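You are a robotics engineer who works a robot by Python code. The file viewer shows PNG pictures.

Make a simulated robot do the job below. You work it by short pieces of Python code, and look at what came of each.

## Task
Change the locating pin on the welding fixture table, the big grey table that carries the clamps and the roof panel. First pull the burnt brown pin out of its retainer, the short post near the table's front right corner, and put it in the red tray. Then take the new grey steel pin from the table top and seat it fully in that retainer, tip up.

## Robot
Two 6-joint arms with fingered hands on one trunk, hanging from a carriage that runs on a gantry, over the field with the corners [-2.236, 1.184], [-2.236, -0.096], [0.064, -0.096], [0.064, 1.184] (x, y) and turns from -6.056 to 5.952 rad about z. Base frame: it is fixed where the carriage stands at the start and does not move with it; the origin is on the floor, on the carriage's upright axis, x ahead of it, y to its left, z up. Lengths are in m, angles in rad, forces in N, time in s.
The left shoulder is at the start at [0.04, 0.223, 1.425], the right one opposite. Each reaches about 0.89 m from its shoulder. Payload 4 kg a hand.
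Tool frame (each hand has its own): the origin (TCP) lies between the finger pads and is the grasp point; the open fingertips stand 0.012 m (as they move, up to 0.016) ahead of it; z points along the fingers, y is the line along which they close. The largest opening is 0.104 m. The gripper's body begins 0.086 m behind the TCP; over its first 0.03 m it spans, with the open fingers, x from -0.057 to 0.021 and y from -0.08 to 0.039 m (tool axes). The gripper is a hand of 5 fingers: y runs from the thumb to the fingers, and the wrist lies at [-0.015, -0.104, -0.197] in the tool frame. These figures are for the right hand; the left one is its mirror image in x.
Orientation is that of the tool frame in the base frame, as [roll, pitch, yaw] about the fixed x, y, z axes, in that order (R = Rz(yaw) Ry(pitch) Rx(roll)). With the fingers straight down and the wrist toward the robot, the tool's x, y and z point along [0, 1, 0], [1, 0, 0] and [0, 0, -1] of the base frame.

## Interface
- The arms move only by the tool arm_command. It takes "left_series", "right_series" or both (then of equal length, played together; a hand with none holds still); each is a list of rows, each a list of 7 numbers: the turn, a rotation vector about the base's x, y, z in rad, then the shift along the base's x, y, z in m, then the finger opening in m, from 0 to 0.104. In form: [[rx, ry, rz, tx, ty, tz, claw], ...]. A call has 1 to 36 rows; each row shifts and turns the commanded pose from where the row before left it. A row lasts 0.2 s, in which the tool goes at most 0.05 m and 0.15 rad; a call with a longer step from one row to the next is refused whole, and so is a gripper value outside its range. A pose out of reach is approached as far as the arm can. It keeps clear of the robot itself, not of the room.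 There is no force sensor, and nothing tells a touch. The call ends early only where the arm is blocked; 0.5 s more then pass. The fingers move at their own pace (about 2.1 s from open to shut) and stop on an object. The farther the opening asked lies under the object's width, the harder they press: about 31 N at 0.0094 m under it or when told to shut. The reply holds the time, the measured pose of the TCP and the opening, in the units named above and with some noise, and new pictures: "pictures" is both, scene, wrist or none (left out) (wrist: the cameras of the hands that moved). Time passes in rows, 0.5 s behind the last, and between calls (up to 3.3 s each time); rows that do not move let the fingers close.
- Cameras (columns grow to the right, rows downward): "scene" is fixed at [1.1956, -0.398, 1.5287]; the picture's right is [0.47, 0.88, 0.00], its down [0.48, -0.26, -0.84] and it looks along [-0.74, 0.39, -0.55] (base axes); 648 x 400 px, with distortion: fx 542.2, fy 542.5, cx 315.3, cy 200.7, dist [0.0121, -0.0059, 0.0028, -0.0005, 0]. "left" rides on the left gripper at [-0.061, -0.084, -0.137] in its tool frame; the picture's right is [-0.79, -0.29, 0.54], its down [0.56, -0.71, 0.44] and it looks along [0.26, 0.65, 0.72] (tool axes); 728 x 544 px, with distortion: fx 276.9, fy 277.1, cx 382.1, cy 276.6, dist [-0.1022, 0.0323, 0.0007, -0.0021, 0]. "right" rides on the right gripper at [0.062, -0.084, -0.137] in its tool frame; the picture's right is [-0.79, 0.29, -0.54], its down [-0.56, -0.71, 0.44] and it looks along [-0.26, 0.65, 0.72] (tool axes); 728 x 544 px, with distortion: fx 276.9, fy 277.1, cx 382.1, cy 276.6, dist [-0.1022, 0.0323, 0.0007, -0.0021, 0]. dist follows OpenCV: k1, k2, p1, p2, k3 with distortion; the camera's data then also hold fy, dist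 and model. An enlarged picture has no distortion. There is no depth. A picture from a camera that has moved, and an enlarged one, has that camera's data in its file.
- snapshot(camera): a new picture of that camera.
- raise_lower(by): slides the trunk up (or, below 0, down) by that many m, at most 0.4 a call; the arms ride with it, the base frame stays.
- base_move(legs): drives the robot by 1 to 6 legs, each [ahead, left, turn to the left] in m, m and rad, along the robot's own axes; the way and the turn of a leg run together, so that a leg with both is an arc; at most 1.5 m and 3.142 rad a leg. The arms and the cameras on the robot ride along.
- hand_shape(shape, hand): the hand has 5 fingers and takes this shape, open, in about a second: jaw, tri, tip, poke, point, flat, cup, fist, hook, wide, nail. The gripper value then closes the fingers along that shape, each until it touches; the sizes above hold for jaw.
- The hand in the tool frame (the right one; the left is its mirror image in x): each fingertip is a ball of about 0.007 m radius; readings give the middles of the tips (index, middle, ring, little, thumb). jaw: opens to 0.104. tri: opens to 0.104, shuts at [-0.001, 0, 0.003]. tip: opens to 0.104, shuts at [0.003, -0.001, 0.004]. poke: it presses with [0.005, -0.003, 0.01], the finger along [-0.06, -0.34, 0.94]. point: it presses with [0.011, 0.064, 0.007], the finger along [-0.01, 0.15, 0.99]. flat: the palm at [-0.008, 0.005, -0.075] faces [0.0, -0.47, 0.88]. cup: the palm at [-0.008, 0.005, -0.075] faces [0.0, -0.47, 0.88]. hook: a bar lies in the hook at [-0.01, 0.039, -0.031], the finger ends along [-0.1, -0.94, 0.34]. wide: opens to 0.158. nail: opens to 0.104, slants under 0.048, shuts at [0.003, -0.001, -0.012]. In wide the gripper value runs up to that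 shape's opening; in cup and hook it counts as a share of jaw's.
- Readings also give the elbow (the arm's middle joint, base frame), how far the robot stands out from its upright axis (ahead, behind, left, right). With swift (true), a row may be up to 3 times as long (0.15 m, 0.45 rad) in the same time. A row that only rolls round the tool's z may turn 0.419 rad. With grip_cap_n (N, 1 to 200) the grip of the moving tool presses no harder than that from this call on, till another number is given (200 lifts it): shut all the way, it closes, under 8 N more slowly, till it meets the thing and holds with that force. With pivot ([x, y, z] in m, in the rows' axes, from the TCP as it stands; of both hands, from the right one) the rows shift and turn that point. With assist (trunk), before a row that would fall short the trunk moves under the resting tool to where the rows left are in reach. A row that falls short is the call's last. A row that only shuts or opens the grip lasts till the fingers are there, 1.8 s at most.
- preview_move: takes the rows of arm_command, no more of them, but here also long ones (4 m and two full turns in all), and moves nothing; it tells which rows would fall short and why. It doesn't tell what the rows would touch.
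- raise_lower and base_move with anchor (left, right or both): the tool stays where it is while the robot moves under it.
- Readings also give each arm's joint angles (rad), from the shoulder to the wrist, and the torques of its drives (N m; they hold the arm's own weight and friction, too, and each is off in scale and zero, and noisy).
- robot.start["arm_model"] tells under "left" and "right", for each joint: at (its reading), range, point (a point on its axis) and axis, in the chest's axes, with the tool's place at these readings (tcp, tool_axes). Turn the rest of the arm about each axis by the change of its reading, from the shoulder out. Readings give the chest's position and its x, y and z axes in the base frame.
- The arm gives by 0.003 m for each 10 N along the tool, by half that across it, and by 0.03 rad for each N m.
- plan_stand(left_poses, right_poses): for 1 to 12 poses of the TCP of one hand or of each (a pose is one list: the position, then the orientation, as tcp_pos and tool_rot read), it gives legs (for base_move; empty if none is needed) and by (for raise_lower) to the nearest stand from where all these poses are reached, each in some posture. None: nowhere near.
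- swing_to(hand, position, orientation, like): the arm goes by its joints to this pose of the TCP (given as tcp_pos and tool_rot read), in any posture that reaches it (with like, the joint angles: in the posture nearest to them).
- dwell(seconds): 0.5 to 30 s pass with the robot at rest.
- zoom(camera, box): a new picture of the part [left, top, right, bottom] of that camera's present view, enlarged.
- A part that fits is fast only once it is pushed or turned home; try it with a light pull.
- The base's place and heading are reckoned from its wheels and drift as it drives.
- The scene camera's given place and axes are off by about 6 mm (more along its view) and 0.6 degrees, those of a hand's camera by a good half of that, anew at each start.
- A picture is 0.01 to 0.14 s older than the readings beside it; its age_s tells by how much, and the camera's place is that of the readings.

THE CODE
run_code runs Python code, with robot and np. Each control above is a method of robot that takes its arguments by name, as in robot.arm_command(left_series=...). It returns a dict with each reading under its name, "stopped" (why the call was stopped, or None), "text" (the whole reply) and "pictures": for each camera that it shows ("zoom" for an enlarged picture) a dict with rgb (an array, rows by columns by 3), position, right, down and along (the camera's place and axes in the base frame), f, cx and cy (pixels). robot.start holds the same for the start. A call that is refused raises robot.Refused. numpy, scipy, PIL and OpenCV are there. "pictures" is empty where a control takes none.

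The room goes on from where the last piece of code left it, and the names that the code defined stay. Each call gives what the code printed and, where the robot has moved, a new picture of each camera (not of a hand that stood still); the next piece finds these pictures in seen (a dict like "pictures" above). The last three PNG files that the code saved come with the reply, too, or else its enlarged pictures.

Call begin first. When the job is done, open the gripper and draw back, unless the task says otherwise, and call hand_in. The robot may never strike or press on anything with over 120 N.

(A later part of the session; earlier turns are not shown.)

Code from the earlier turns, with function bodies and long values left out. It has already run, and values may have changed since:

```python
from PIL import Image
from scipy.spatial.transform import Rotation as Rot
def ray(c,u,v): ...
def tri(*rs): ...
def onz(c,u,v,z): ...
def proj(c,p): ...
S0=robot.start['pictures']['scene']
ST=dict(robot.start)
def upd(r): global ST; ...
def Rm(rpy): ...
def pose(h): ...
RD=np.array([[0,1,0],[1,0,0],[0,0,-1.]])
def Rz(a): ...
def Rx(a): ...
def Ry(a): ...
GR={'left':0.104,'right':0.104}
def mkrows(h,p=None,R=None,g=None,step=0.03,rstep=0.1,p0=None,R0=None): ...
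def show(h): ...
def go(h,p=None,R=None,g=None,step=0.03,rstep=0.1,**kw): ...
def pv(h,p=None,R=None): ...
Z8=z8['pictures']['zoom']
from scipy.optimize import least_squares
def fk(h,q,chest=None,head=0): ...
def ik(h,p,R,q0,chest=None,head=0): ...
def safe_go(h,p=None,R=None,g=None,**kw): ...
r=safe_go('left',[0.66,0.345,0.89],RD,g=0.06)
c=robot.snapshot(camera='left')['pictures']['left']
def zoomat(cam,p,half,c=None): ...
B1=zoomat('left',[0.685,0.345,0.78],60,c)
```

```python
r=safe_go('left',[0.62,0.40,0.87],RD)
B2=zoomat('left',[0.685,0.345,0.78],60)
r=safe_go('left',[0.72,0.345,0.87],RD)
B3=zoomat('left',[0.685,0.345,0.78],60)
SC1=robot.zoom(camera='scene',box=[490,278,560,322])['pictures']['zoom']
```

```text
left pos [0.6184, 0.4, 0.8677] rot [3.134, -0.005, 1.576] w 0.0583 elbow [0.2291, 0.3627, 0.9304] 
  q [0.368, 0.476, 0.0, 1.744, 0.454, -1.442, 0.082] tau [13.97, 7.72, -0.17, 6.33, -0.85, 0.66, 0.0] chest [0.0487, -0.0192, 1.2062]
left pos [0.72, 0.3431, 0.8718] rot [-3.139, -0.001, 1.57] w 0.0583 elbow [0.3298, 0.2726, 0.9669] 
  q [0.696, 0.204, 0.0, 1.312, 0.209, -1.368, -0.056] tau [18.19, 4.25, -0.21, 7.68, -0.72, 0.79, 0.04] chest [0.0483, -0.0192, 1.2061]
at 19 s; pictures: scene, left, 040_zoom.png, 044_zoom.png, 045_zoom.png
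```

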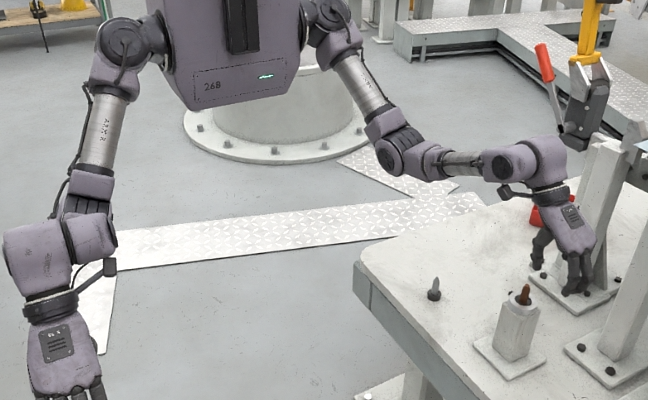

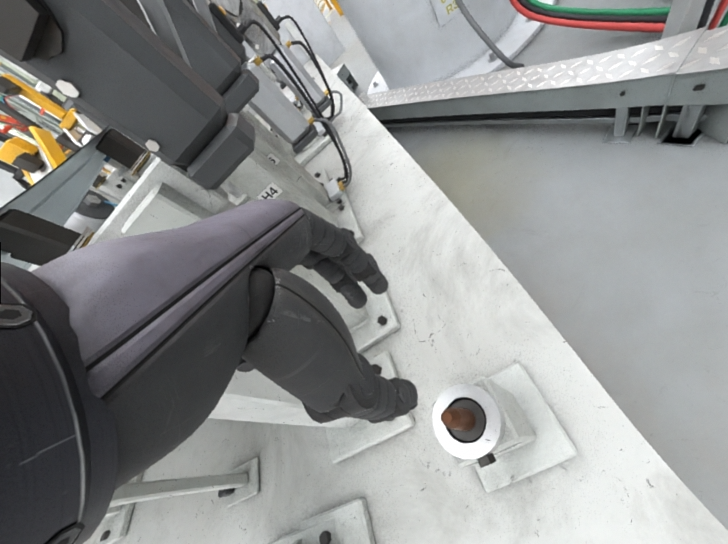

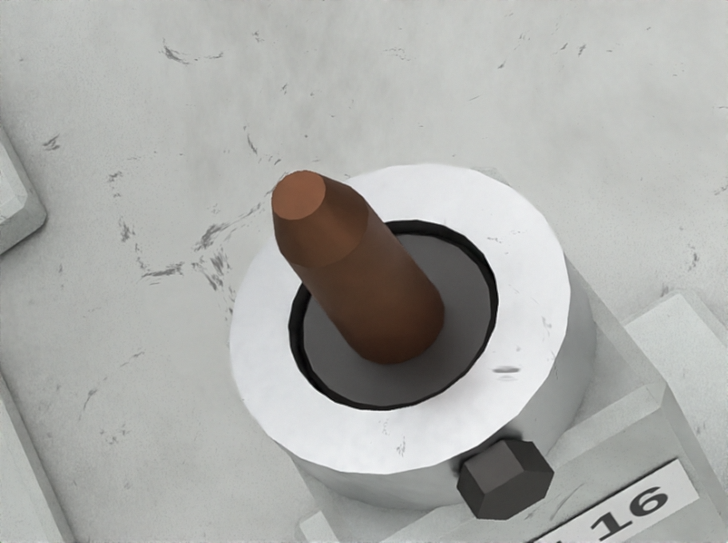

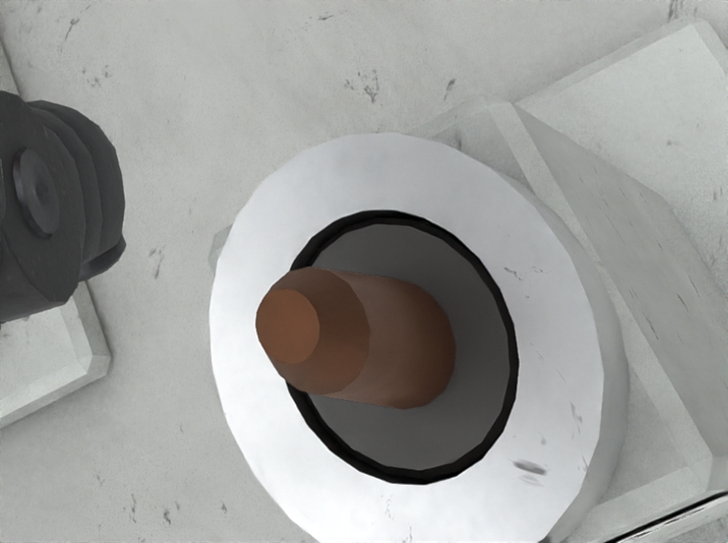

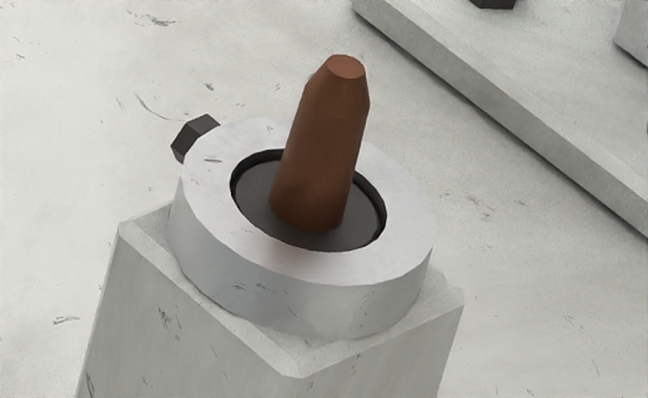

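```python
print('tip',tri(ray(B1,293,270),ray(B2,299,195),ray(B3,288,326)),tri(ray(B1,293,270),ray(B2,299,195),ray(B3,288,326),ray(SC1,346,67)))
print('scratch',tri(ray(B1,503,413),ray(B2,507,370),ray(B3,530,467)),tri(ray(B1,503,413),ray(B2,507,370),ray(B3,530,467),ray(SC1,212,160)))
def inner_edge(c,u0,v0,rmin,rmax,thr=120,dark=60):
    g=c['rgb'].astype(float).mean(2);rgb=c['rgb'].astype(float);pts=[]
    from scipy.ndimage import map_coordinates as mc
    for a in np.linspace(0,2*np.pi,120,endpoint=False):
        rr=np.arange(rmin,rmax,0.5);uu=u0+rr*np.cos(a);vv=v0+rr*np.sin(a)
        s=mc(g,[vv,uu],order=1,mode='nearest');sat=mc(rgb[...,0]-rgb[...,2],[vv,uu],order=1,mode='nearest')
        for i in range(8,len(rr)-8):
            if s[i]<thr<=s[i+1] and s[i-7]<dark and sat[i-7]<12 and s[i+7]>150:
                pts.append((uu[i]+.25*np.cos(a),vv[i]+.25*np.sin(a)));break
    return np.array(pts)
def fitcirc(views,x0,fixz=None,fixr=None):
    RS=[[ray(c,*p) for p in pts] for c,pts in views]
    O=np.array([o for rs in RS for o,d in rs]);D=np.array([d for rs in RS for o,d in rs])
    def f(x):
        z=x[2] if fixz is None else fixz;r=x[3] if fixr is None else fixr
        P=O+D*((z-O[:,2])/D[:,2])[:,None]
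        return np.hypot(P[:,0]-x[0],P[:,1]-x[1])-r
    s=least_squares(f,x0,loss='soft_l1',f_scale=0.0003,x_scale=0.01)
    x=s.x.copy()
    if fixz is not None:x[2]=fixz
    if fixr is not None:x[3]=fixr
    return x,float(np.std(s.fun)),len(O)
E1=inner_edge(B1,398,335,70,130);E2=inner_edge(B2,393,315,70,130);E3=inner_edge(B3,400,347,80,170);ES=inner_edge(SC1,308,200,30,100)
x,sd,n=fitcirc([(B1,E1),(B2,E2),(B3,E3)],[0.685,0.345,0.77,0.016]);print(x,sd,n)
for c,e in [(B1,E1),(B2,E2),(B3,E3),(SC1,ES)]: print(fitcirc([(c,e)],x,fixz=x[2]))
```

```text
tip (array([0.6736, 0.3439, 0.8199]), [0.0015, 0.0009, 0.0007]) (array([0.6802, 0.3469, 0.8068]), [0.002, 0.0043, 0.0037, 0.0025])
scratch (array([0.6553, 0.3348, 0.7811]), [0.0016, 0.0009, 0.0008]) (array([0.6603, 0.3371, 0.767 ]), [0.0021, 0.0039, 0.0034, 0.0027])
[0.6743 0.3441 0.782  0.0162] 0.0009068917188893186 300
(array([0.672 , 0.3435, 0.782 , 0.0162]), 4.9452004130392744e-05, 100)
(array([0.6747, 0.3441, 0.782 , 0.0163]), 4.6573069735030355e-05, 98)
(array([0.6745, 0.3441, 0.782 , 0.0162]), 4.449961732418875e-05, 102)
(array([0.6928, 0.3316, 0.782 , 0.0163]), 7.334705994797932e-05, 47)
at 19 s; pictures: none, as the robot has not moved
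```

```python
import time
t=time.time()
for i in range(6):
    r=robot.snapshot(camera='left');c=r['pictures']['left'];print(c['position'],c['along'],c['right'],r.get('left_tcp_pos'),r.get('clock'))
print(time.time()-t)
for i in range(4):
    r=upd(robot.dwell(seconds=0.5));print(ST['left_tcp_pos'],ST['left_tool_rot'],ST['left_joint torques'],ST['clock'])
print(time.time()-t)
```

```text
[0.6381 0.2813 1.0071] [ 0.6472  0.2558 -0.7182] [-0.2916 -0.7873 -0.5433] None None
[0.6381 0.2813 1.0071] [ 0.6472  0.2558 -0.7182] [-0.2916 -0.7873 -0.5433] None None
[0.6381 0.2813 1.0071] [ 0.6472  0.2558 -0.7182] [-0.2916 -0.7873 -0.5433] None None
[0.6381 0.2813 1.0071] [ 0.6472  0.2558 -0.7182] [-0.2916 -0.7873 -0.5433] None None
[0.6381 0.2813 1.0071] [ 0.6472  0.2558 -0.7182] [-0.2916 -0.7873 -0.5433] None None
[0.6381 0.2813 1.0071] [ 0.6472  0.2558 -0.7182] [-0.2916 -0.7873 -0.5433] None None
56.25281095504761
[0.7204, 0.3429, 0.8719] [-3.141, -0.001, 1.57] [18.32, 3.34, -0.21, 7.42, -0.74, 0.74, 0.0] 19.3
[0.7205, 0.3428, 0.872] [-3.141, -0.001, 1.57] [18.2, 3.78, -0.22, 7.32, -0.72, 0.7, 0.02] 19.8
[0.7205, 0.3428, 0.872] [-3.141, -0.001, 1.57] [18.18, 3.96, -0.32, 7.25, -0.73, 0.69, 0.0] 20.3
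[0.7205, 0.3428, 0.872] [-3.141, -0.001, 1.57] [18.27, 4.03, -0.27, 7.25, -0.71, 0.7, -0.02] 20.9
58.73604679107666
at 21 s; pictures: scene
```

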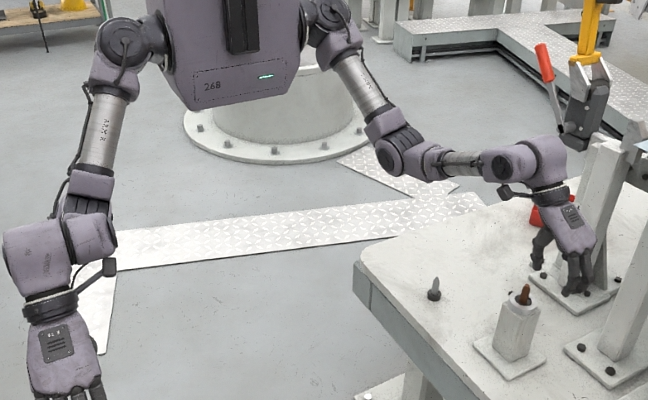

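```python
def camguess(h):
    p,R=pose(h);s=-1 if h=='left' else 1
    c0=robot.start['pictures'][h];R0=Rm(robot.start[h+'_tool_rot']);p0=np.array(robot.start[h+'_tcp_pos'])
    c={k:v for k,v in c0.items()}
    c['position']=p+R@R0.T@(c0['position']-p0)
    for k in('right','down','along'):c[k]=R@R0.T@c0[k]
    return c
def look(h,p,half=60,dw=1.0):
    if dw: upd(robot.dwell(seconds=dw))
    c=camguess(h) if h!='scene' else S0
    z=zoomat(h,p,half,c)
    if h!='scene':
        P,R=pose(h);z['tcp']=P;z['R']=R
        z['off']=R.T@(z['position']-P)
        z['rot']=Rot.from_matrix(R.T@np.c_[z['right'],z['down'],z['along']]).as_rotvec()
        print('cam in tool',z['off'],z['rot'])
    return z
RING=np.array([0.6743,0.3441,0.782])
V=[look('left',RING)]
for p,yaw in [([0.63,0.39,0.87],0),([0.66,0.37,0.92],0.45),([0.65,0.37,0.86],-0.35)]:
    r=safe_go('left',p,Rz(yaw)@RD)
    if r is not None: V.append(look('left',RING))
```

```text
cam in tool [-0.0617 -0.082  -0.1352] [-0.6112 -0.8295 -2.4554]
left pos [0.6311, 0.3903, 0.8688] rot [3.141, -0.001, 1.569] w 0.0583 elbow [0.2452, 0.3449, 0.9309] 
  q [0.415, 0.426, 0.0, 1.696, 0.417, -1.454, 0.051] tau [14.38, 7.11, -0.28, 6.4, -0.7, 0.62, -0.03] chest [0.0487, -0.0193, 1.2062]
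cam in tool [-0.0634 -0.0836 -0.1369] [-0.6129 -0.828  -2.4555]
left pos [0.6596, 0.3693, 0.9223] rot [3.141, 0.003, 2.02] w 0.0583 elbow [0.3037, 0.2737, 0.943] 
  q [0.592, 0.208, 0.0, 1.623, -0.056, -1.618, 0.368] tau [15.75, 3.76, -0.21, 6.41, -0.96, 0.62, 0.03] chest [0.0488, -0.0193, 1.2062]
cam in tool [-0.0615 -0.0843 -0.1367] [-0.6127 -0.8306 -2.4561]
left pos [0.6524, 0.3706, 0.86] rot [3.135, -0.002, 1.224] w 0.0583 elbow [0.2679, 0.3464, 0.9444] 
  q [0.504, 0.428, 0.0, 1.56, 0.635, -1.449, -0.312] tau [15.88, 7.85, -0.27, 6.56, -0.42, 0.75, -0.04] chest [0.0486, -0.0194, 1.2062]
cam in tool [-0.0614 -0.084  -0.1369] [-0.6088 -0.8258 -2.4603]
at 29 s; pictures: scene, left, 063_zoom.png, 067_zoom.png, 071_zoom.png
```

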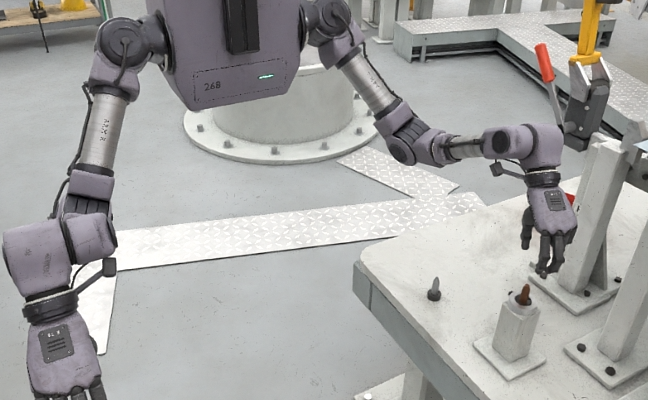

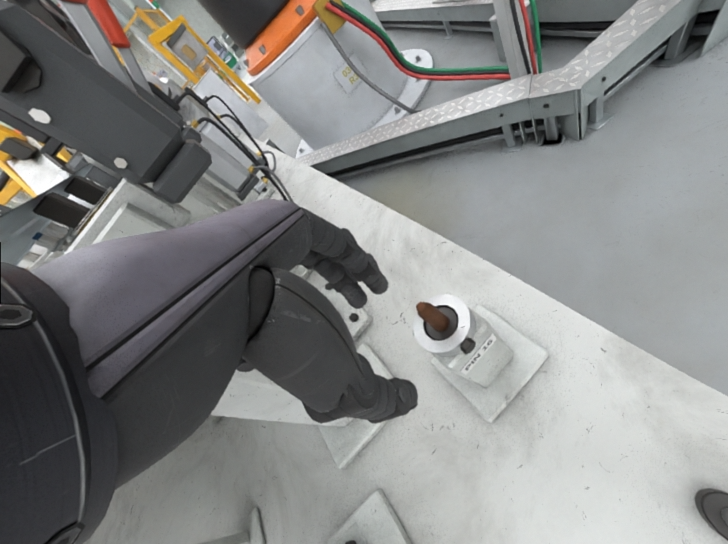

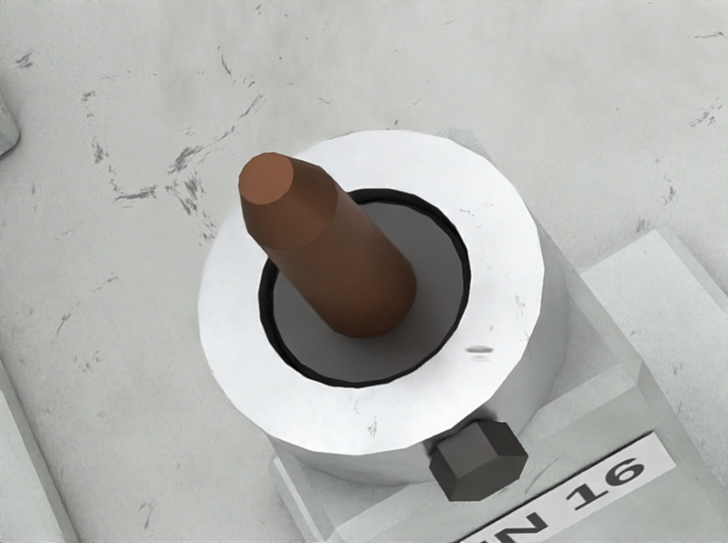

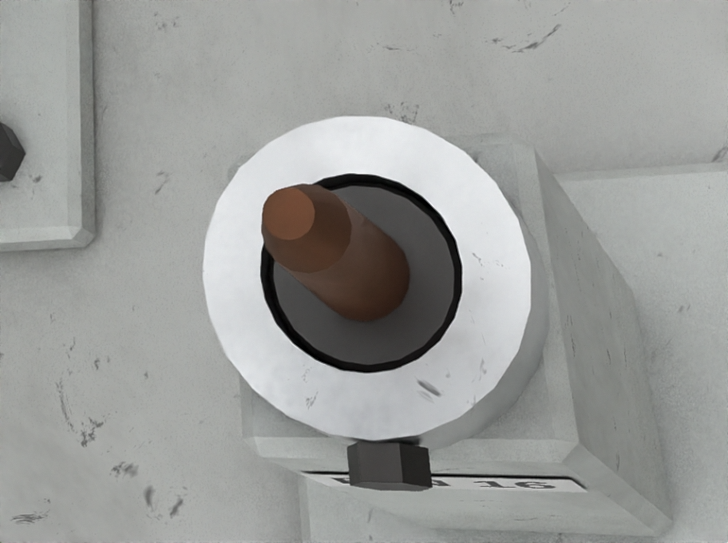

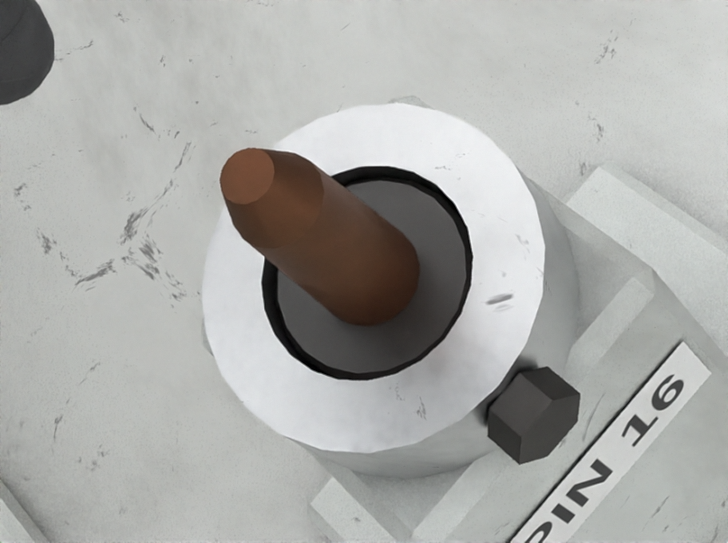

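```python
OFF=np.mean([v['off'] for v in V],0);ROT=np.mean([v['rot'] for v in V],0);print(OFF,ROT)
def viatcp(v,off=None,rot=None):
    c=dict(v);off=OFF if off is None else off;rot=ROT if rot is None else rot
    c['position']=v['tcp']+v['R']@off;M=v['R']@Rot.from_rotvec(rot).as_matrix()
    c['right'],c['down'],c['along']=M.T
    return c
cent=[tuple(proj(V[0],RING)),(365,288),(362,272),(367,272)]
EV=[inner_edge(v,*c,70,170) for v,c in zip(V,cent)]
for name,VV in (('given',V),('tcp',[viatcp(v) for v in V])):
    x,sd,n=fitcirc(list(zip(VV,EV)),[0.675,0.345,0.78,0.016]);print(name,x,sd,n)
    for c,e in zip(VV,EV): print('   ',fitcirc([(c,e)],x,fixz=x[2]))
```

```text
[-0.062  -0.0835 -0.1364] [-0.6114 -0.8285 -2.4568]
given [0.674  0.3446 0.7789 0.0165] 0.0005140271380984374 399
    (array([0.6752, 0.3448, 0.7789, 0.0164]), 4.471484576435235e-05, 101)
    (array([0.674 , 0.3445, 0.7789, 0.0165]), 4.692183123639959e-05, 99)
    (array([0.6736, 0.3452, 0.7789, 0.0165]), 5.013620902506197e-05, 103)
    (array([0.6739, 0.3444, 0.7789, 0.0165]), 4.860833474136015e-05, 96)
tcp [0.6735 0.3442 0.7808 0.0164] 0.0005754432257067827 399
    (array([0.6734, 0.3443, 0.7808, 0.0164]), 4.443007888467687e-05, 101)
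    (array([0.6728, 0.3454, 0.7808, 0.0164]), 4.6557032843504997e-05, 99)
    (array([0.6737, 0.3441, 0.7808, 0.0164]), 4.856979149534475e-05, 103)
    (array([0.6738, 0.3437, 0.7808, 0.0163]), 5.063442286164082e-05, 96)
at 29 s; pictures: none, as the robot has not moved
```

```python
RING=np.array([0.6738,0.3444,0.779])
def fine(h,p,R,n=2,**kw):
    for i in range(n):
        upd(robot.dwell(seconds=0.5))
        P,Q=pose(h)
        if np.linalg.norm(P-p)<0.0004 and Rot.from_matrix(R@Q.T).magnitude()<0.003: break
        upd(robot.arm_command(**{h+'_series':mkrows(h,p,R)},**kw))
    upd(robot.dwell(seconds=0.5));show(h)
r=safe_go('left',[RING[0],RING[1]-0.0015,0.86],RD,g=0.05)
fine('left',np.array([RING[0],RING[1]-0.0015,0.85]),RD)
r=go('left',[RING[0],RING[1]-0.0015,0.800],RD,step=0.01)
fine('left',np.array([RING[0],RING[1]-0.0015,0.800]),RD)
print(ST['left_fingertips'])
C1=look('left',RING+[0,0,0.02],90,0)
C2=look('scene',[0.6928,0.3316,0.80],45,0)
```

```text
left pos [0.673, 0.343, 0.862] rot [-3.132, 0.001, 1.566] w 0.0505 elbow [0.2863, 0.2868, 0.9346] 
  q [0.541, 0.244, 0.0, 1.539, 0.25, -1.445, -0.012] tau [15.75, 4.66, -0.11, 7.14, -0.63, 0.72, -0.05] chest [0.0487, -0.0192, 1.2062]
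left pos [0.6748, 0.3438, 0.8512] rot [3.14, -0.003, 1.575] w 0.0505 elbow [0.2827, 0.2842, 0.931] 
  q [0.524, 0.241, 0.0, 1.529, 0.237, -1.405, -0.009] tau [16.07, 4.57, -0.18, 6.98, -0.75, 0.72, 0.01] chest [0.0487, -0.0194, 1.2062]
left pos [0.6714, 0.3441, 0.801] rot [-3.138, 0.005, 1.567] w 0.0505 elbow [0.2695, 0.2834, 0.9208] 
  q [0.473, 0.227, 0.0, 1.442, 0.243, -1.274, -0.035] tau [15.5, 4.77, -0.2, 7.17, -0.85, 0.8, 0.02] chest [0.0486, -0.0194, 1.2062]
left pos [0.6723, 0.3424, 0.7989] rot [-3.141, 0.005, 1.574] w 0.0505 elbow [0.2685, 0.2824, 0.9209] 
  q [0.475, 0.223, 0.0, 1.44, 0.232, -1.272, -0.026] tau [15.94, 4.9, -0.21, 7.26, -0.78, 0.72, -0.02] chest [0.0487, -0.0194, 1.2062]
[[-0.0088, 0.0324, 0.0037], [0.01, 0.0319, 0.0034], [0.0257, -0.007, -0.0547], [0.0413, -0.0095, -0.0621], [-0.0004, -0.0327, 0.0035]]
cam in tool [-0.0617 -0.084  -0.1373] [-0.6099 -0.8265 -2.4584]
at 38 s; pictures: scene, left, 086_zoom.png, 087_zoom.png
```

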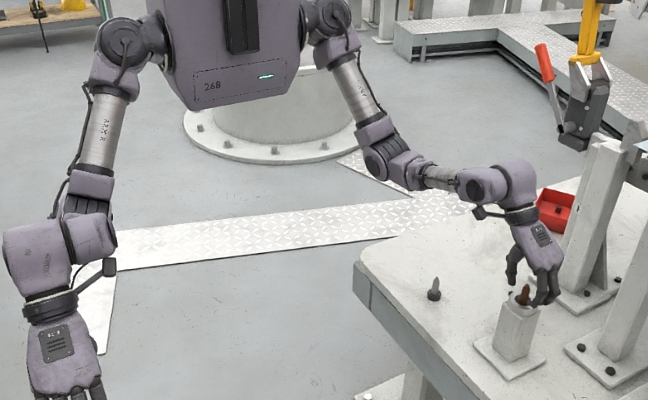

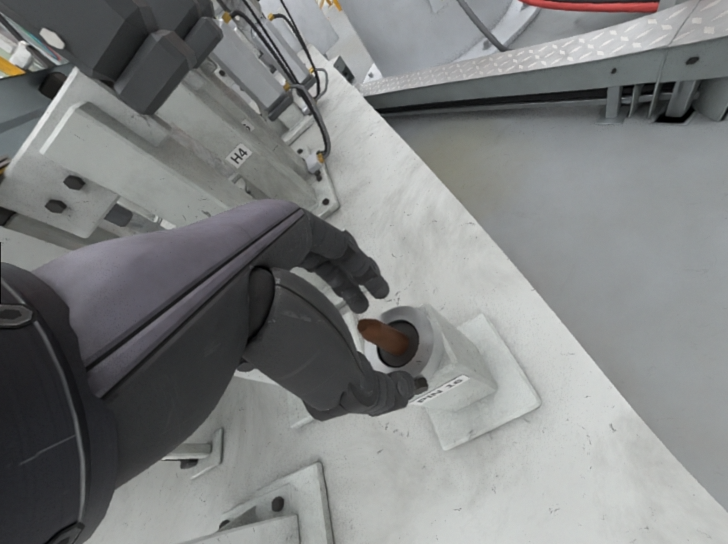

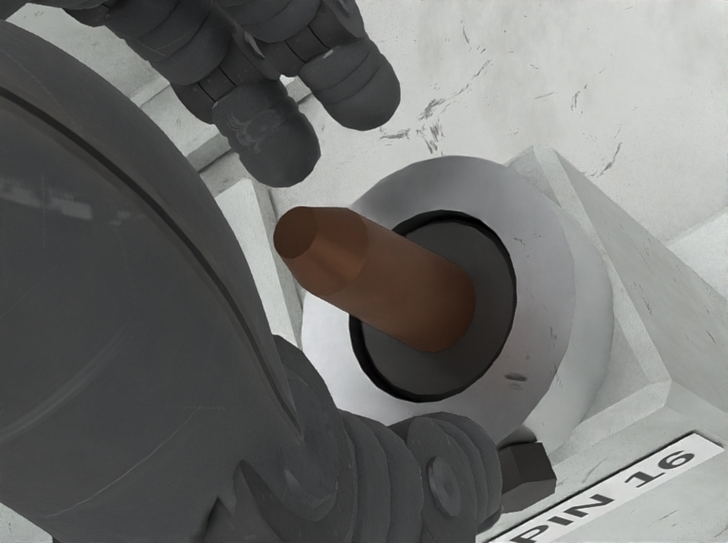

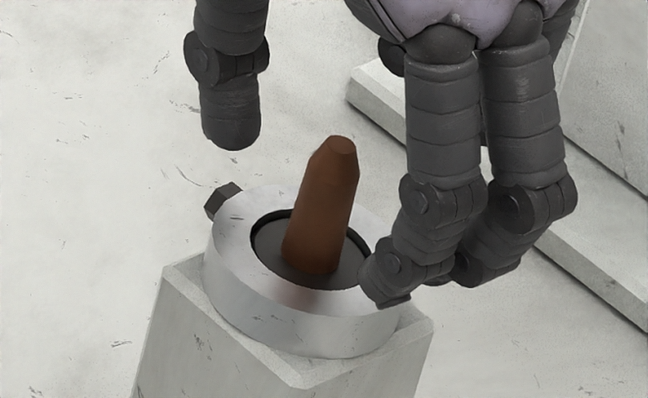

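```python
from PIL import ImageDraw
def circ(c,r,n=48,R=np.eye(3)):
    return [np.array(c)+R@np.array([r*np.cos(a),r*np.sin(a),0]) for a in np.linspace(0,2*np.pi,n+1)]
def overlay(c,curves=(),balls=(),name='ov.png'):
    im=Image.fromarray(np.clip(255*(c['rgb']/255.)**0.7,0,255).astype(np.uint8));d=ImageDraw.Draw(im)
    for cv,col in curves: d.line([tuple(proj(c,p)) for p in cv],fill=col,width=1)
    for p,r,col in balls:
        u,v=proj(c,p);q=np.array(p)-c['position'];rr=r*c['f']/(q@c['along']);d.ellipse([u-rr,v-rr,u+rr,v+rr],outline=col);d.ellipse([u-1,v-1,u+1,v+1],fill=col)
    im.save(name)
P,Q=pose('left');tips=[P+Q@np.array(t) for t in ST['left_fingertips']]
overlay(C1,[(circ(RING,0.0165),'lime')],[(t,0.007,'red') for t in tips],'ov1.png')
SOFF=np.array([0.6928,0.3316,0.782])-np.array([0.6738,0.3444,0.782])
x,_,_=fitcirc([(SC1,ES)],[0.69,0.33,0.779,0.0165],fixz=0.779);SOFF=x[:3]-RING;print(SOFF)
overlay(C2,[(circ(RING+SOFF,0.0165),'lime')],[(t+SOFF,0.007,'red') for t in tips],'ov2.png')
```

```text
[ 0.017  -0.0099  0.    ]
at 38 s; pictures: ov1.png, ov2.png
```

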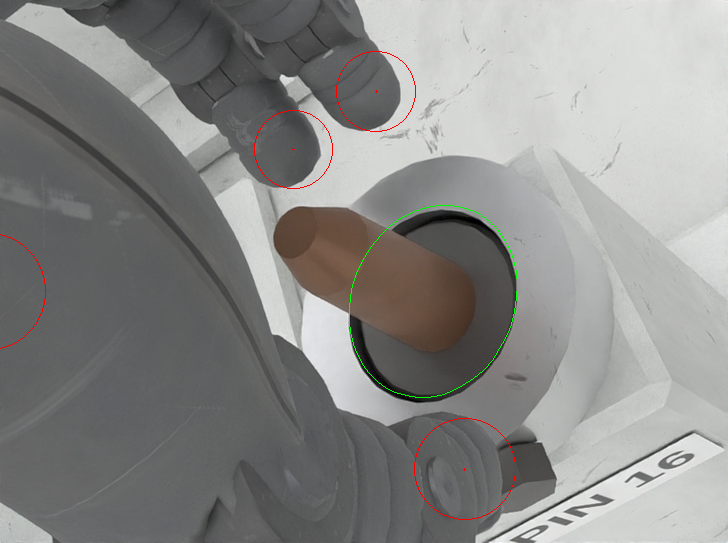

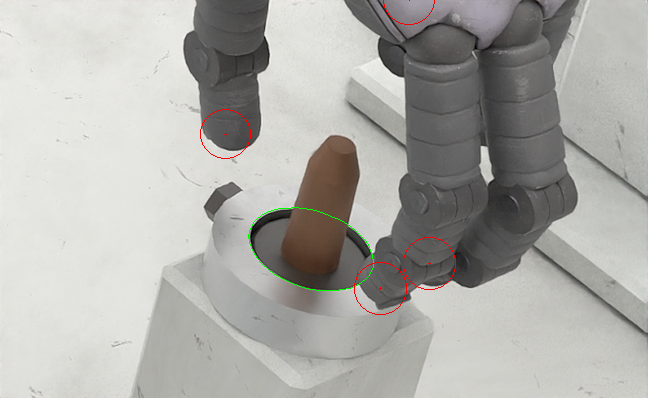

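```python
r=upd(robot.arm_command(left_series=[[0,0,0,0.001,-0.0015,0,0.03]]+[[0,0,0,0,0,0,0.03]]*3));show('left')
r=upd(robot.arm_command(left_series=[[0,0,0,0,0,0,0.0]]+[[0,0,0,0,0,0,0.0]]*5));GR['left']=0.0;show('left')
upd(robot.dwell(seconds=1));show('left');print(ST['left_fingertips'])
C1=look('left',RING+[0,0,0.02],90,0)
C2=look('scene',[0.6928,0.3316,0.80],45,0)
```

```text
left pos [0.6749, 0.341, 0.8002] rot [-3.141, 0.005, 1.574] w 0.0306 elbow [0.2711, 0.2804, 0.9213] 
  q [0.48, 0.22, 0.0, 1.433, 0.229, -1.271, -0.028] tau [15.45, 4.83, -0.19, 7.49, -0.79, 0.73, -0.01] chest [0.0487, -0.0194, 1.2062]
left pos [0.6725, 0.3407, 0.7995] rot [3.14, 0.004, 1.574] w 0.0043 elbow [0.2743, 0.2796, 0.9207] 
  q [0.478, 0.218, 0.0, 1.435, 0.227, -1.271, -0.026] tau [15.01, 4.71, -0.4, 6.98, -0.74, 0.6, -0.01] chest [0.0488, -0.0194, 1.2062]
left pos [0.6725, 0.3407, 0.7994] rot [3.14, 0.004, 1.574] w 0.0044 elbow [0.2743, 0.2796, 0.9207] 
  q [0.478, 0.218, 0.0, 1.435, 0.227, -1.271, -0.026] tau [15.23, 4.49, -0.23, 6.9, -0.77, 0.57, 0.0] chest [0.0488, -0.0194, 1.2062]
[[-0.0056, 0.0062, 0.0038], [0.0093, 0.0091, 0.0039], [0.0274, -0.0038, -0.0651], [0.0428, -0.007, -0.0701], [-0.0004, -0.0112, 0.0032]]
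cam in tool [-0.0618 -0.0805 -0.136 ] [-0.6107 -0.8255 -2.4569]
at 42 s; pictures: scene, left, 092_zoom.png, 093_zoom.png
```

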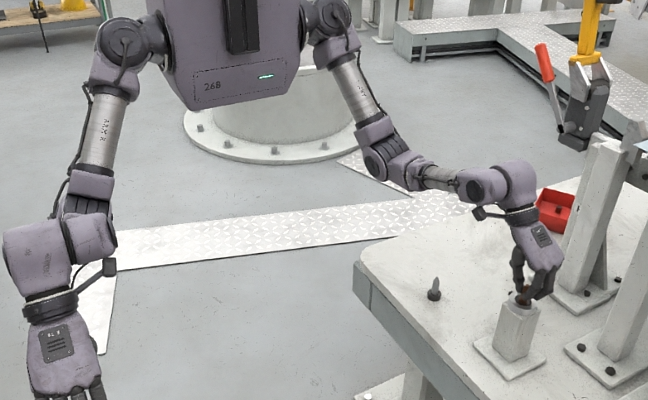

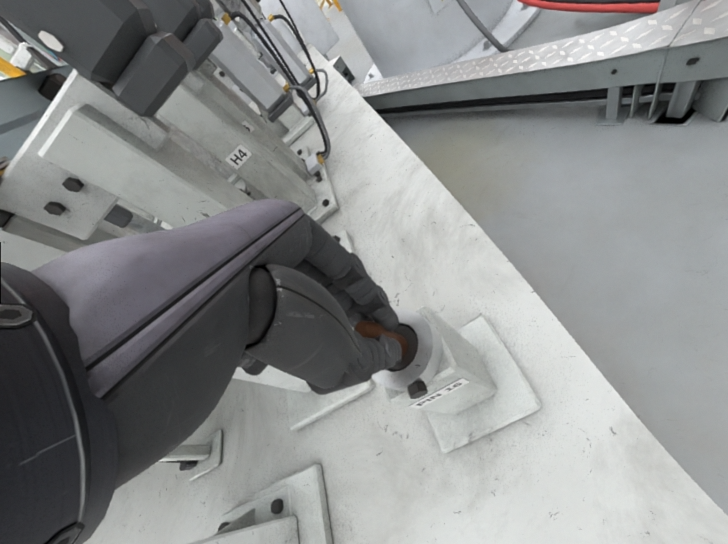

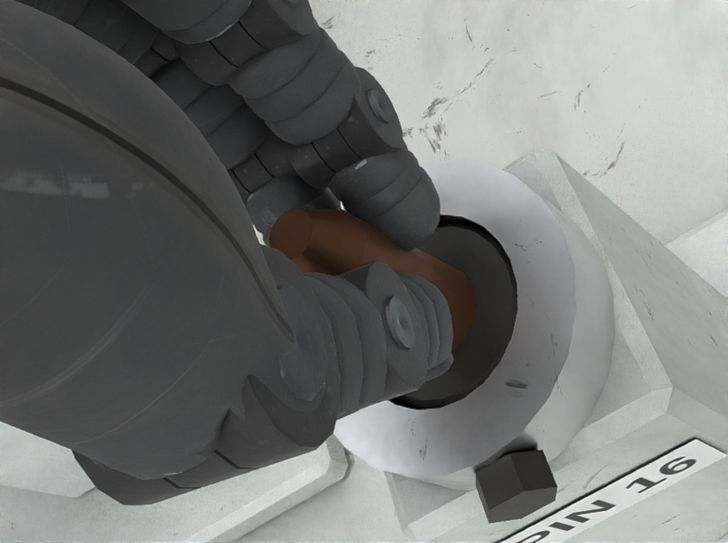

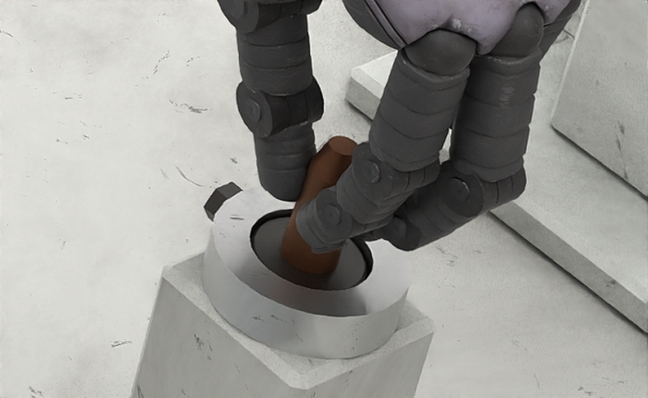

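```python
for i in range(4):
    r=upd(robot.arm_command(left_series=[[0,0,0,0,0,0.001,0.0]]*3));show('left');print(ST['left_fingertips'])
C1=look('left',RING+[0,0,0.02],90,0.5)
C2=look('scene',[0.6928,0.3316,0.80],45,0)
```

```text
left pos [0.6736, 0.3411, 0.8028] rot [3.14, 0.004, 1.574] w 0.0031 elbow [0.2711, 0.2802, 0.924] 
  q [0.478, 0.222, 0.0, 1.44, 0.23, -1.276, -0.026] tau [16.27, 4.92, -0.09, 8.03, -0.72, 0.68, 0.04] chest [0.0488, -0.0194, 1.2062]
[[-0.0063, 0.0067, 0.0026], [0.0095, 0.0101, 0.0037], [0.027, -0.0042, -0.0664], [0.0422, -0.0064, -0.071], [0.0, -0.0114, 0.0019]]
left pos [0.6732, 0.3422, 0.8045] rot [3.14, 0.004, 1.574] w 0.003 elbow [0.2721, 0.276, 0.921] 
  q [0.482, 0.222, 0.0, 1.445, 0.23, -1.285, -0.024] tau [16.83, 5.33, -0.2, 8.21, -0.76, 0.65, 0.04] chest [0.0487, -0.0194, 1.2062]
[[-0.0063, 0.0067, 0.0026], [0.0095, 0.0101, 0.0037], [0.027, -0.0042, -0.0664], [0.0422, -0.0064, -0.071], [0.0, -0.0114, 0.0019]]
left pos [0.6735, 0.3402, 0.8091] rot [3.14, 0.004, 1.574] w 0.0034 elbow [0.2729, 0.2822, 0.9246] 
  q [0.485, 0.223, 0.0, 1.45, 0.23, -1.295, -0.023] tau [16.04, 5.1, -0.33, 8.1, -0.68, 0.77, 0.07] chest [0.0487, -0.0194, 1.2062]
[[-0.0063, 0.0067, 0.0026], [0.0095, 0.0101, 0.0037], [0.027, -0.0042, -0.0664], [0.0422, -0.0064, -0.071], [-0.0007, -0.012, 0.0027]]
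left pos [0.6741, 0.342, 0.8113] rot [-3.141, 0.005, 1.574] w 0.0039 elbow [0.2733, 0.2832, 0.9231] 
  q [0.489, 0.225, 0.0, 1.454, 0.234, -1.302, -0.023] tau [16.86, 5.14, -0.22, 8.44, -0.85, 0.76, 0.04] chest [0.0486, -0.0195, 1.2062]
[[-0.0063, 0.0067, 0.0026], [0.0104, 0.0084, 0.0035], [0.027, -0.0042, -0.0664], [0.0422, -0.0064, -0.071], [-0.0007, -0.012, 0.0027]]
cam in tool [-0.0618 -0.0825 -0.1364] [-0.6105 -0.8253 -2.4579]
at 47 s; pictures: scene, left, 100_zoom.png, 101_zoom.png
```

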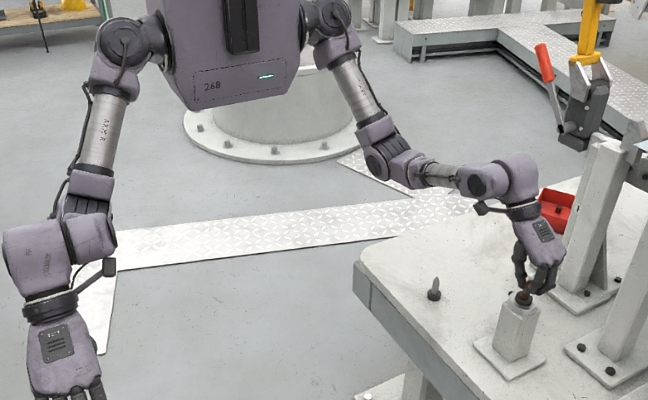

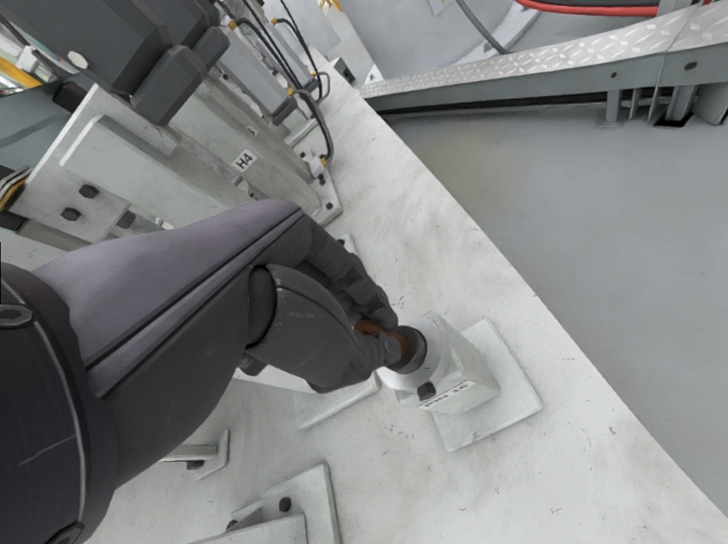

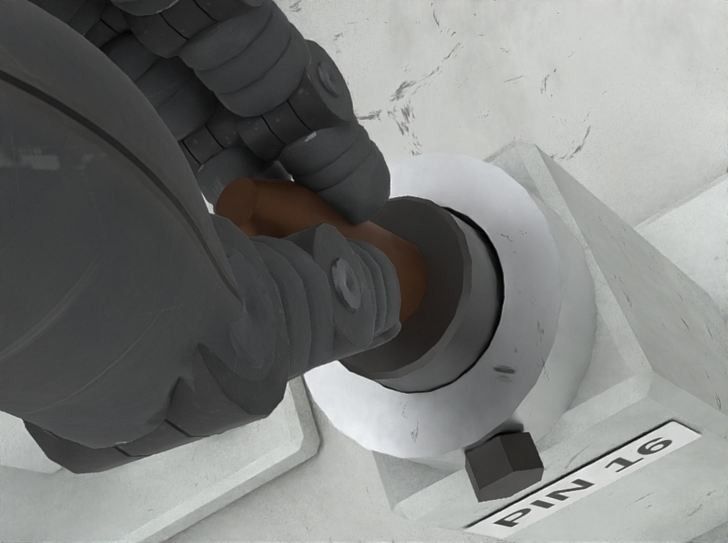

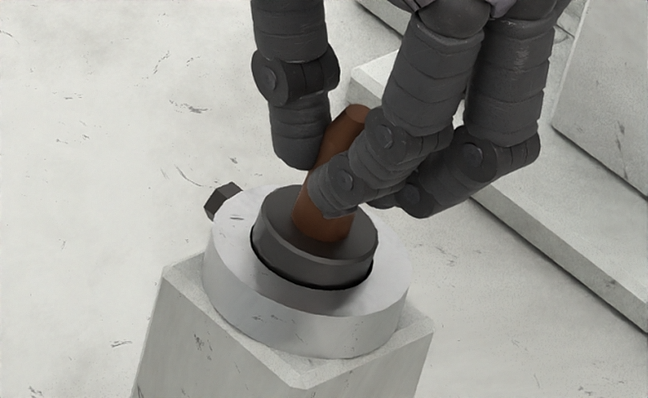

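```python
r=upd(robot.arm_command(left_series=[[0,0,0,0,0,0.0015,0.0]]*8));show('left');print(ST['left_fingertips'])
C3=look('scene',[0.6928,0.3316,0.81],45,0.5)
r=upd(robot.arm_command(left_series=[[0,0,0,0,0,0.003,0.0]]*12));show('left');print(ST['left_fingertips'])
C4=look('left',RING+[0,0,0.04],90,0.5)
C5=look('scene',[0.6928,0.3316,0.82],55,0)
```

```text
left pos [0.6736, 0.3413, 0.8243] rot [-3.141, 0.005, 1.574] w 0.0027 elbow [0.2752, 0.2818, 0.9272] 
  q [0.496, 0.229, 0.0, 1.484, 0.234, -1.337, -0.016] tau [16.96, 5.33, -0.27, 8.01, -0.81, 0.77, 0.0] chest [0.0486, -0.0194, 1.2062]
[[-0.0063, 0.0067, 0.0026], [0.0105, 0.009, 0.0043], [0.027, -0.0042, -0.0664], [0.0422, -0.0064, -0.071], [0.0002, -0.0103, 0.0016]]
left pos [0.6754, 0.3415, 0.8598] rot [3.14, 0.005, 1.574] w 0.0027 elbow [0.287, 0.2854, 0.9367] 
  q [0.536, 0.239, 0.0, 1.539, 0.243, -1.431, -0.002] tau [17.04, 5.21, -0.1, 7.28, -0.79, 0.79, 0.01] chest [0.0486, -0.0194, 1.2062]
[[-0.0063, 0.0067, 0.0026], [0.0105, 0.009, 0.0043], [0.027, -0.0042, -0.0664], [0.0422, -0.0064, -0.071], [-0.0002, -0.011, 0.002]]
cam in tool [-0.0617 -0.0838 -0.1362] [-0.6114 -0.8274 -2.4585]
at 52 s; pictures: scene, left, 105_zoom.png, 108_zoom.png, 109_zoom.png
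```

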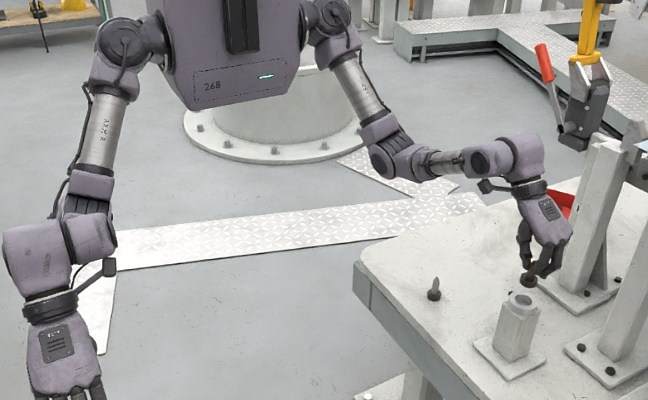

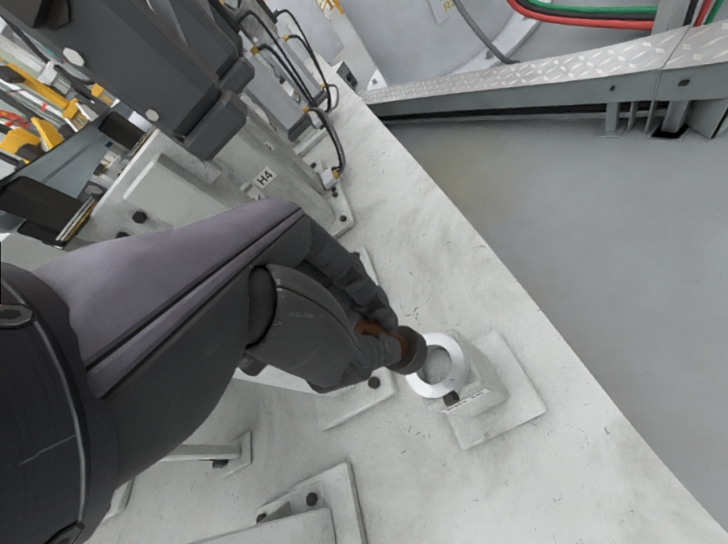

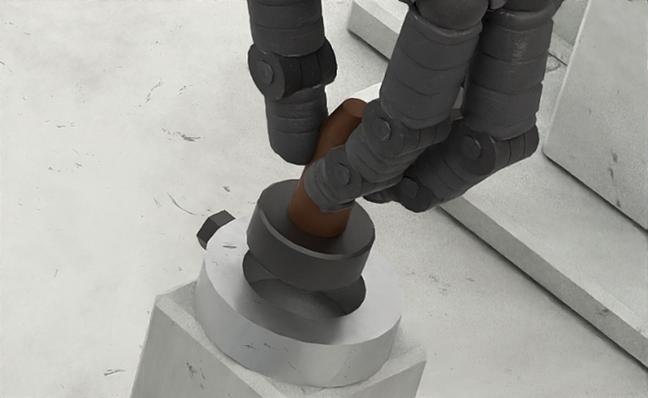

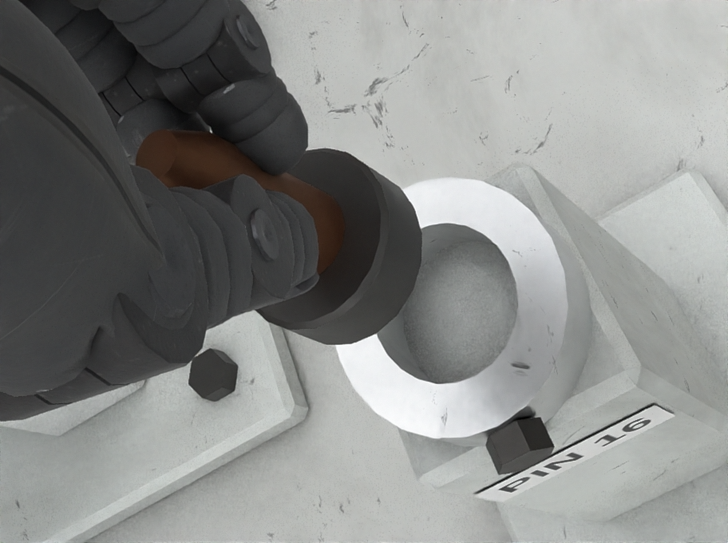

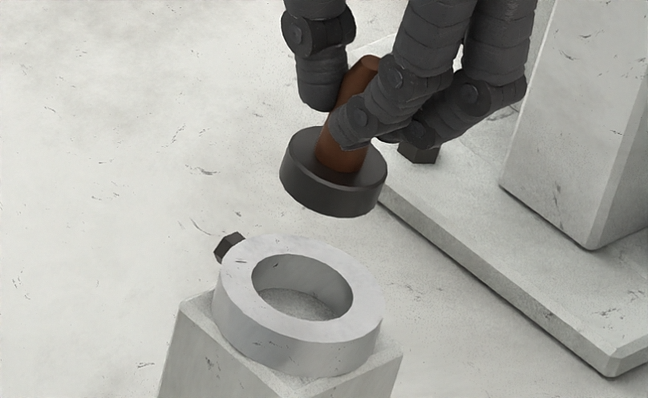

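```python
r=safe_go('left',[0.47,0.32,0.86],RD,step=0.02)
r=upd(robot.base_move(legs=[[-0.33,0,0]]));show('left');print(ST['robot x, y, heading'],ST['stands out'])
r=upd(robot.base_move(legs=[[0,0.2,0]]));show('left');print(ST['robot x, y, heading'])
```

```text
left pos [0.469, 0.3217, 0.8591] rot [-3.141, 0.005, 1.574] w 0.0027 elbow [0.0869, 0.3686, 0.9067] 
  q [-0.106, 0.508, 0.0, 2.337, 0.367, -1.52, 0.349] tau [6.54, 7.98, -0.18, 6.36, -1.01, 0.87, 0.07] chest [0.0487, -0.0195, 1.2062]
left pos [0.1441, 0.3219, 0.8599] rot [3.139, -0.003, 1.575] w 0.0032 elbow [-0.2359, 0.369, 0.9018] 
  q [-0.11, 0.504, 0.0, 2.339, 0.354, -1.518, 0.344] tau [6.99, 7.44, -0.2, 6.43, -1.06, 0.73, -0.03] chest [-0.2734, -0.0201, 1.206]
[-0.2776, -0.0182, 0.001] [0.668, 0.094, 0.462, 0.487]
left pos [0.1407, 0.5187, 0.8602] rot [3.14, -0.004, 1.578] w 0.003 elbow [-0.2388, 0.5671, 0.9045] 
  q [-0.11, 0.504, 0.0, 2.339, 0.354, -1.518, 0.344] tau [7.16, 8.0, -0.33, 6.54, -1.01, 0.85, 0.04] chest [-0.2751, 0.1765, 1.2058]
[-0.2724, 0.1728, 0.004]
at 60 s; pictures: scene, right, left
```

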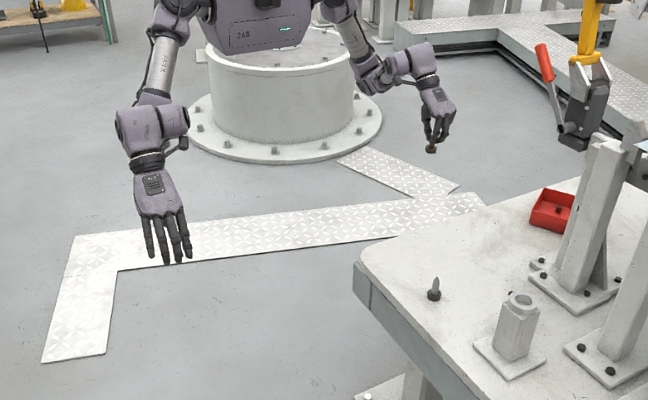

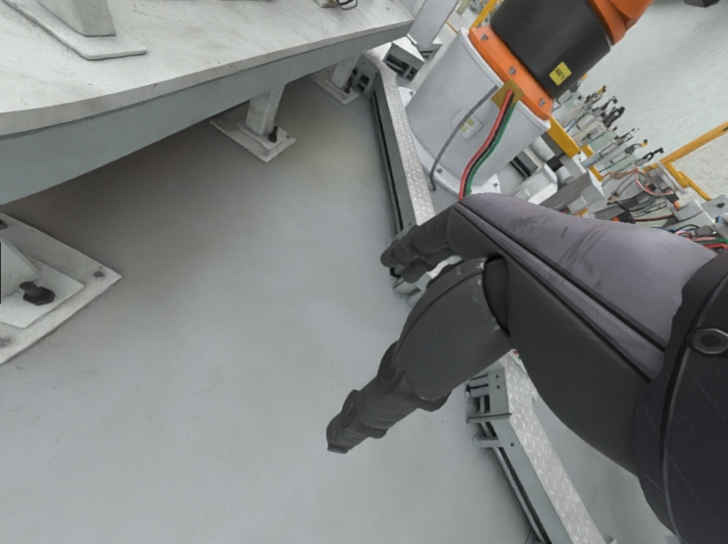

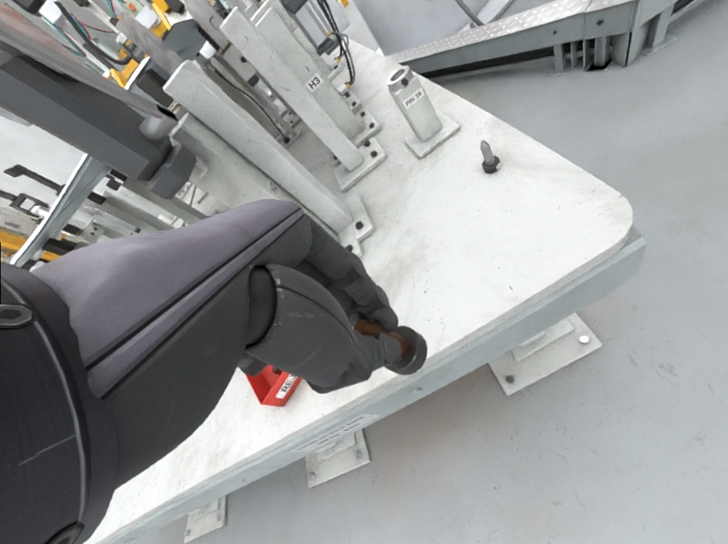

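```python
L2=seen['left']
print('clamp bottom',tri(ray(L2,190,152),ray(Z8,430,262)),tri(ray(L2,165,195),ray(Z8,422,275)),'knob',tri(ray(L2,150,132),ray(Z8,428,245)))
r=upd(robot.base_move(legs=[[0,0.37,0]]));show('left');show('right');print(ST['robot x, y, heading'])
```

```text
clamp bottom (array([0.4555, 0.6484, 0.9618]), [0.0012, 0.0012]) (array([0.4216, 0.6925, 0.9407]), [0.0158, 0.0158]) knob (array([0.4492, 0.6488, 0.9911]), [0.0123, 0.0123])
left pos [0.1439, 0.884, 0.8611] rot [3.138, -0.001, 1.573] w 0.0027 elbow [-0.2395, 0.9297, 0.9045] 
  q [-0.11, 0.504, 0.0, 2.339, 0.354, -1.518, 0.344] tau [7.02, 7.91, -0.3, 6.52, -0.99, 0.87, 0.05] chest [-0.2754, 0.5422, 1.2062]
right pos [0.3162, 0.1166, 0.8972] rot [3.141, -0.001, 1.567] w 0.104 elbow [-0.0671, 0.1652, 0.9485] 
  q [0.489, 0.463, 0.0, 1.665, 0.457, -1.497, 0.042] tau [15.76, 9.19, -0.51, 6.85, -0.77, 0.67, -0.17] chest [-0.2754, 0.5422, 1.2062]
[-0.2771, 0.542, -0.0]
at 63 s; pictures: scene, right, left
```

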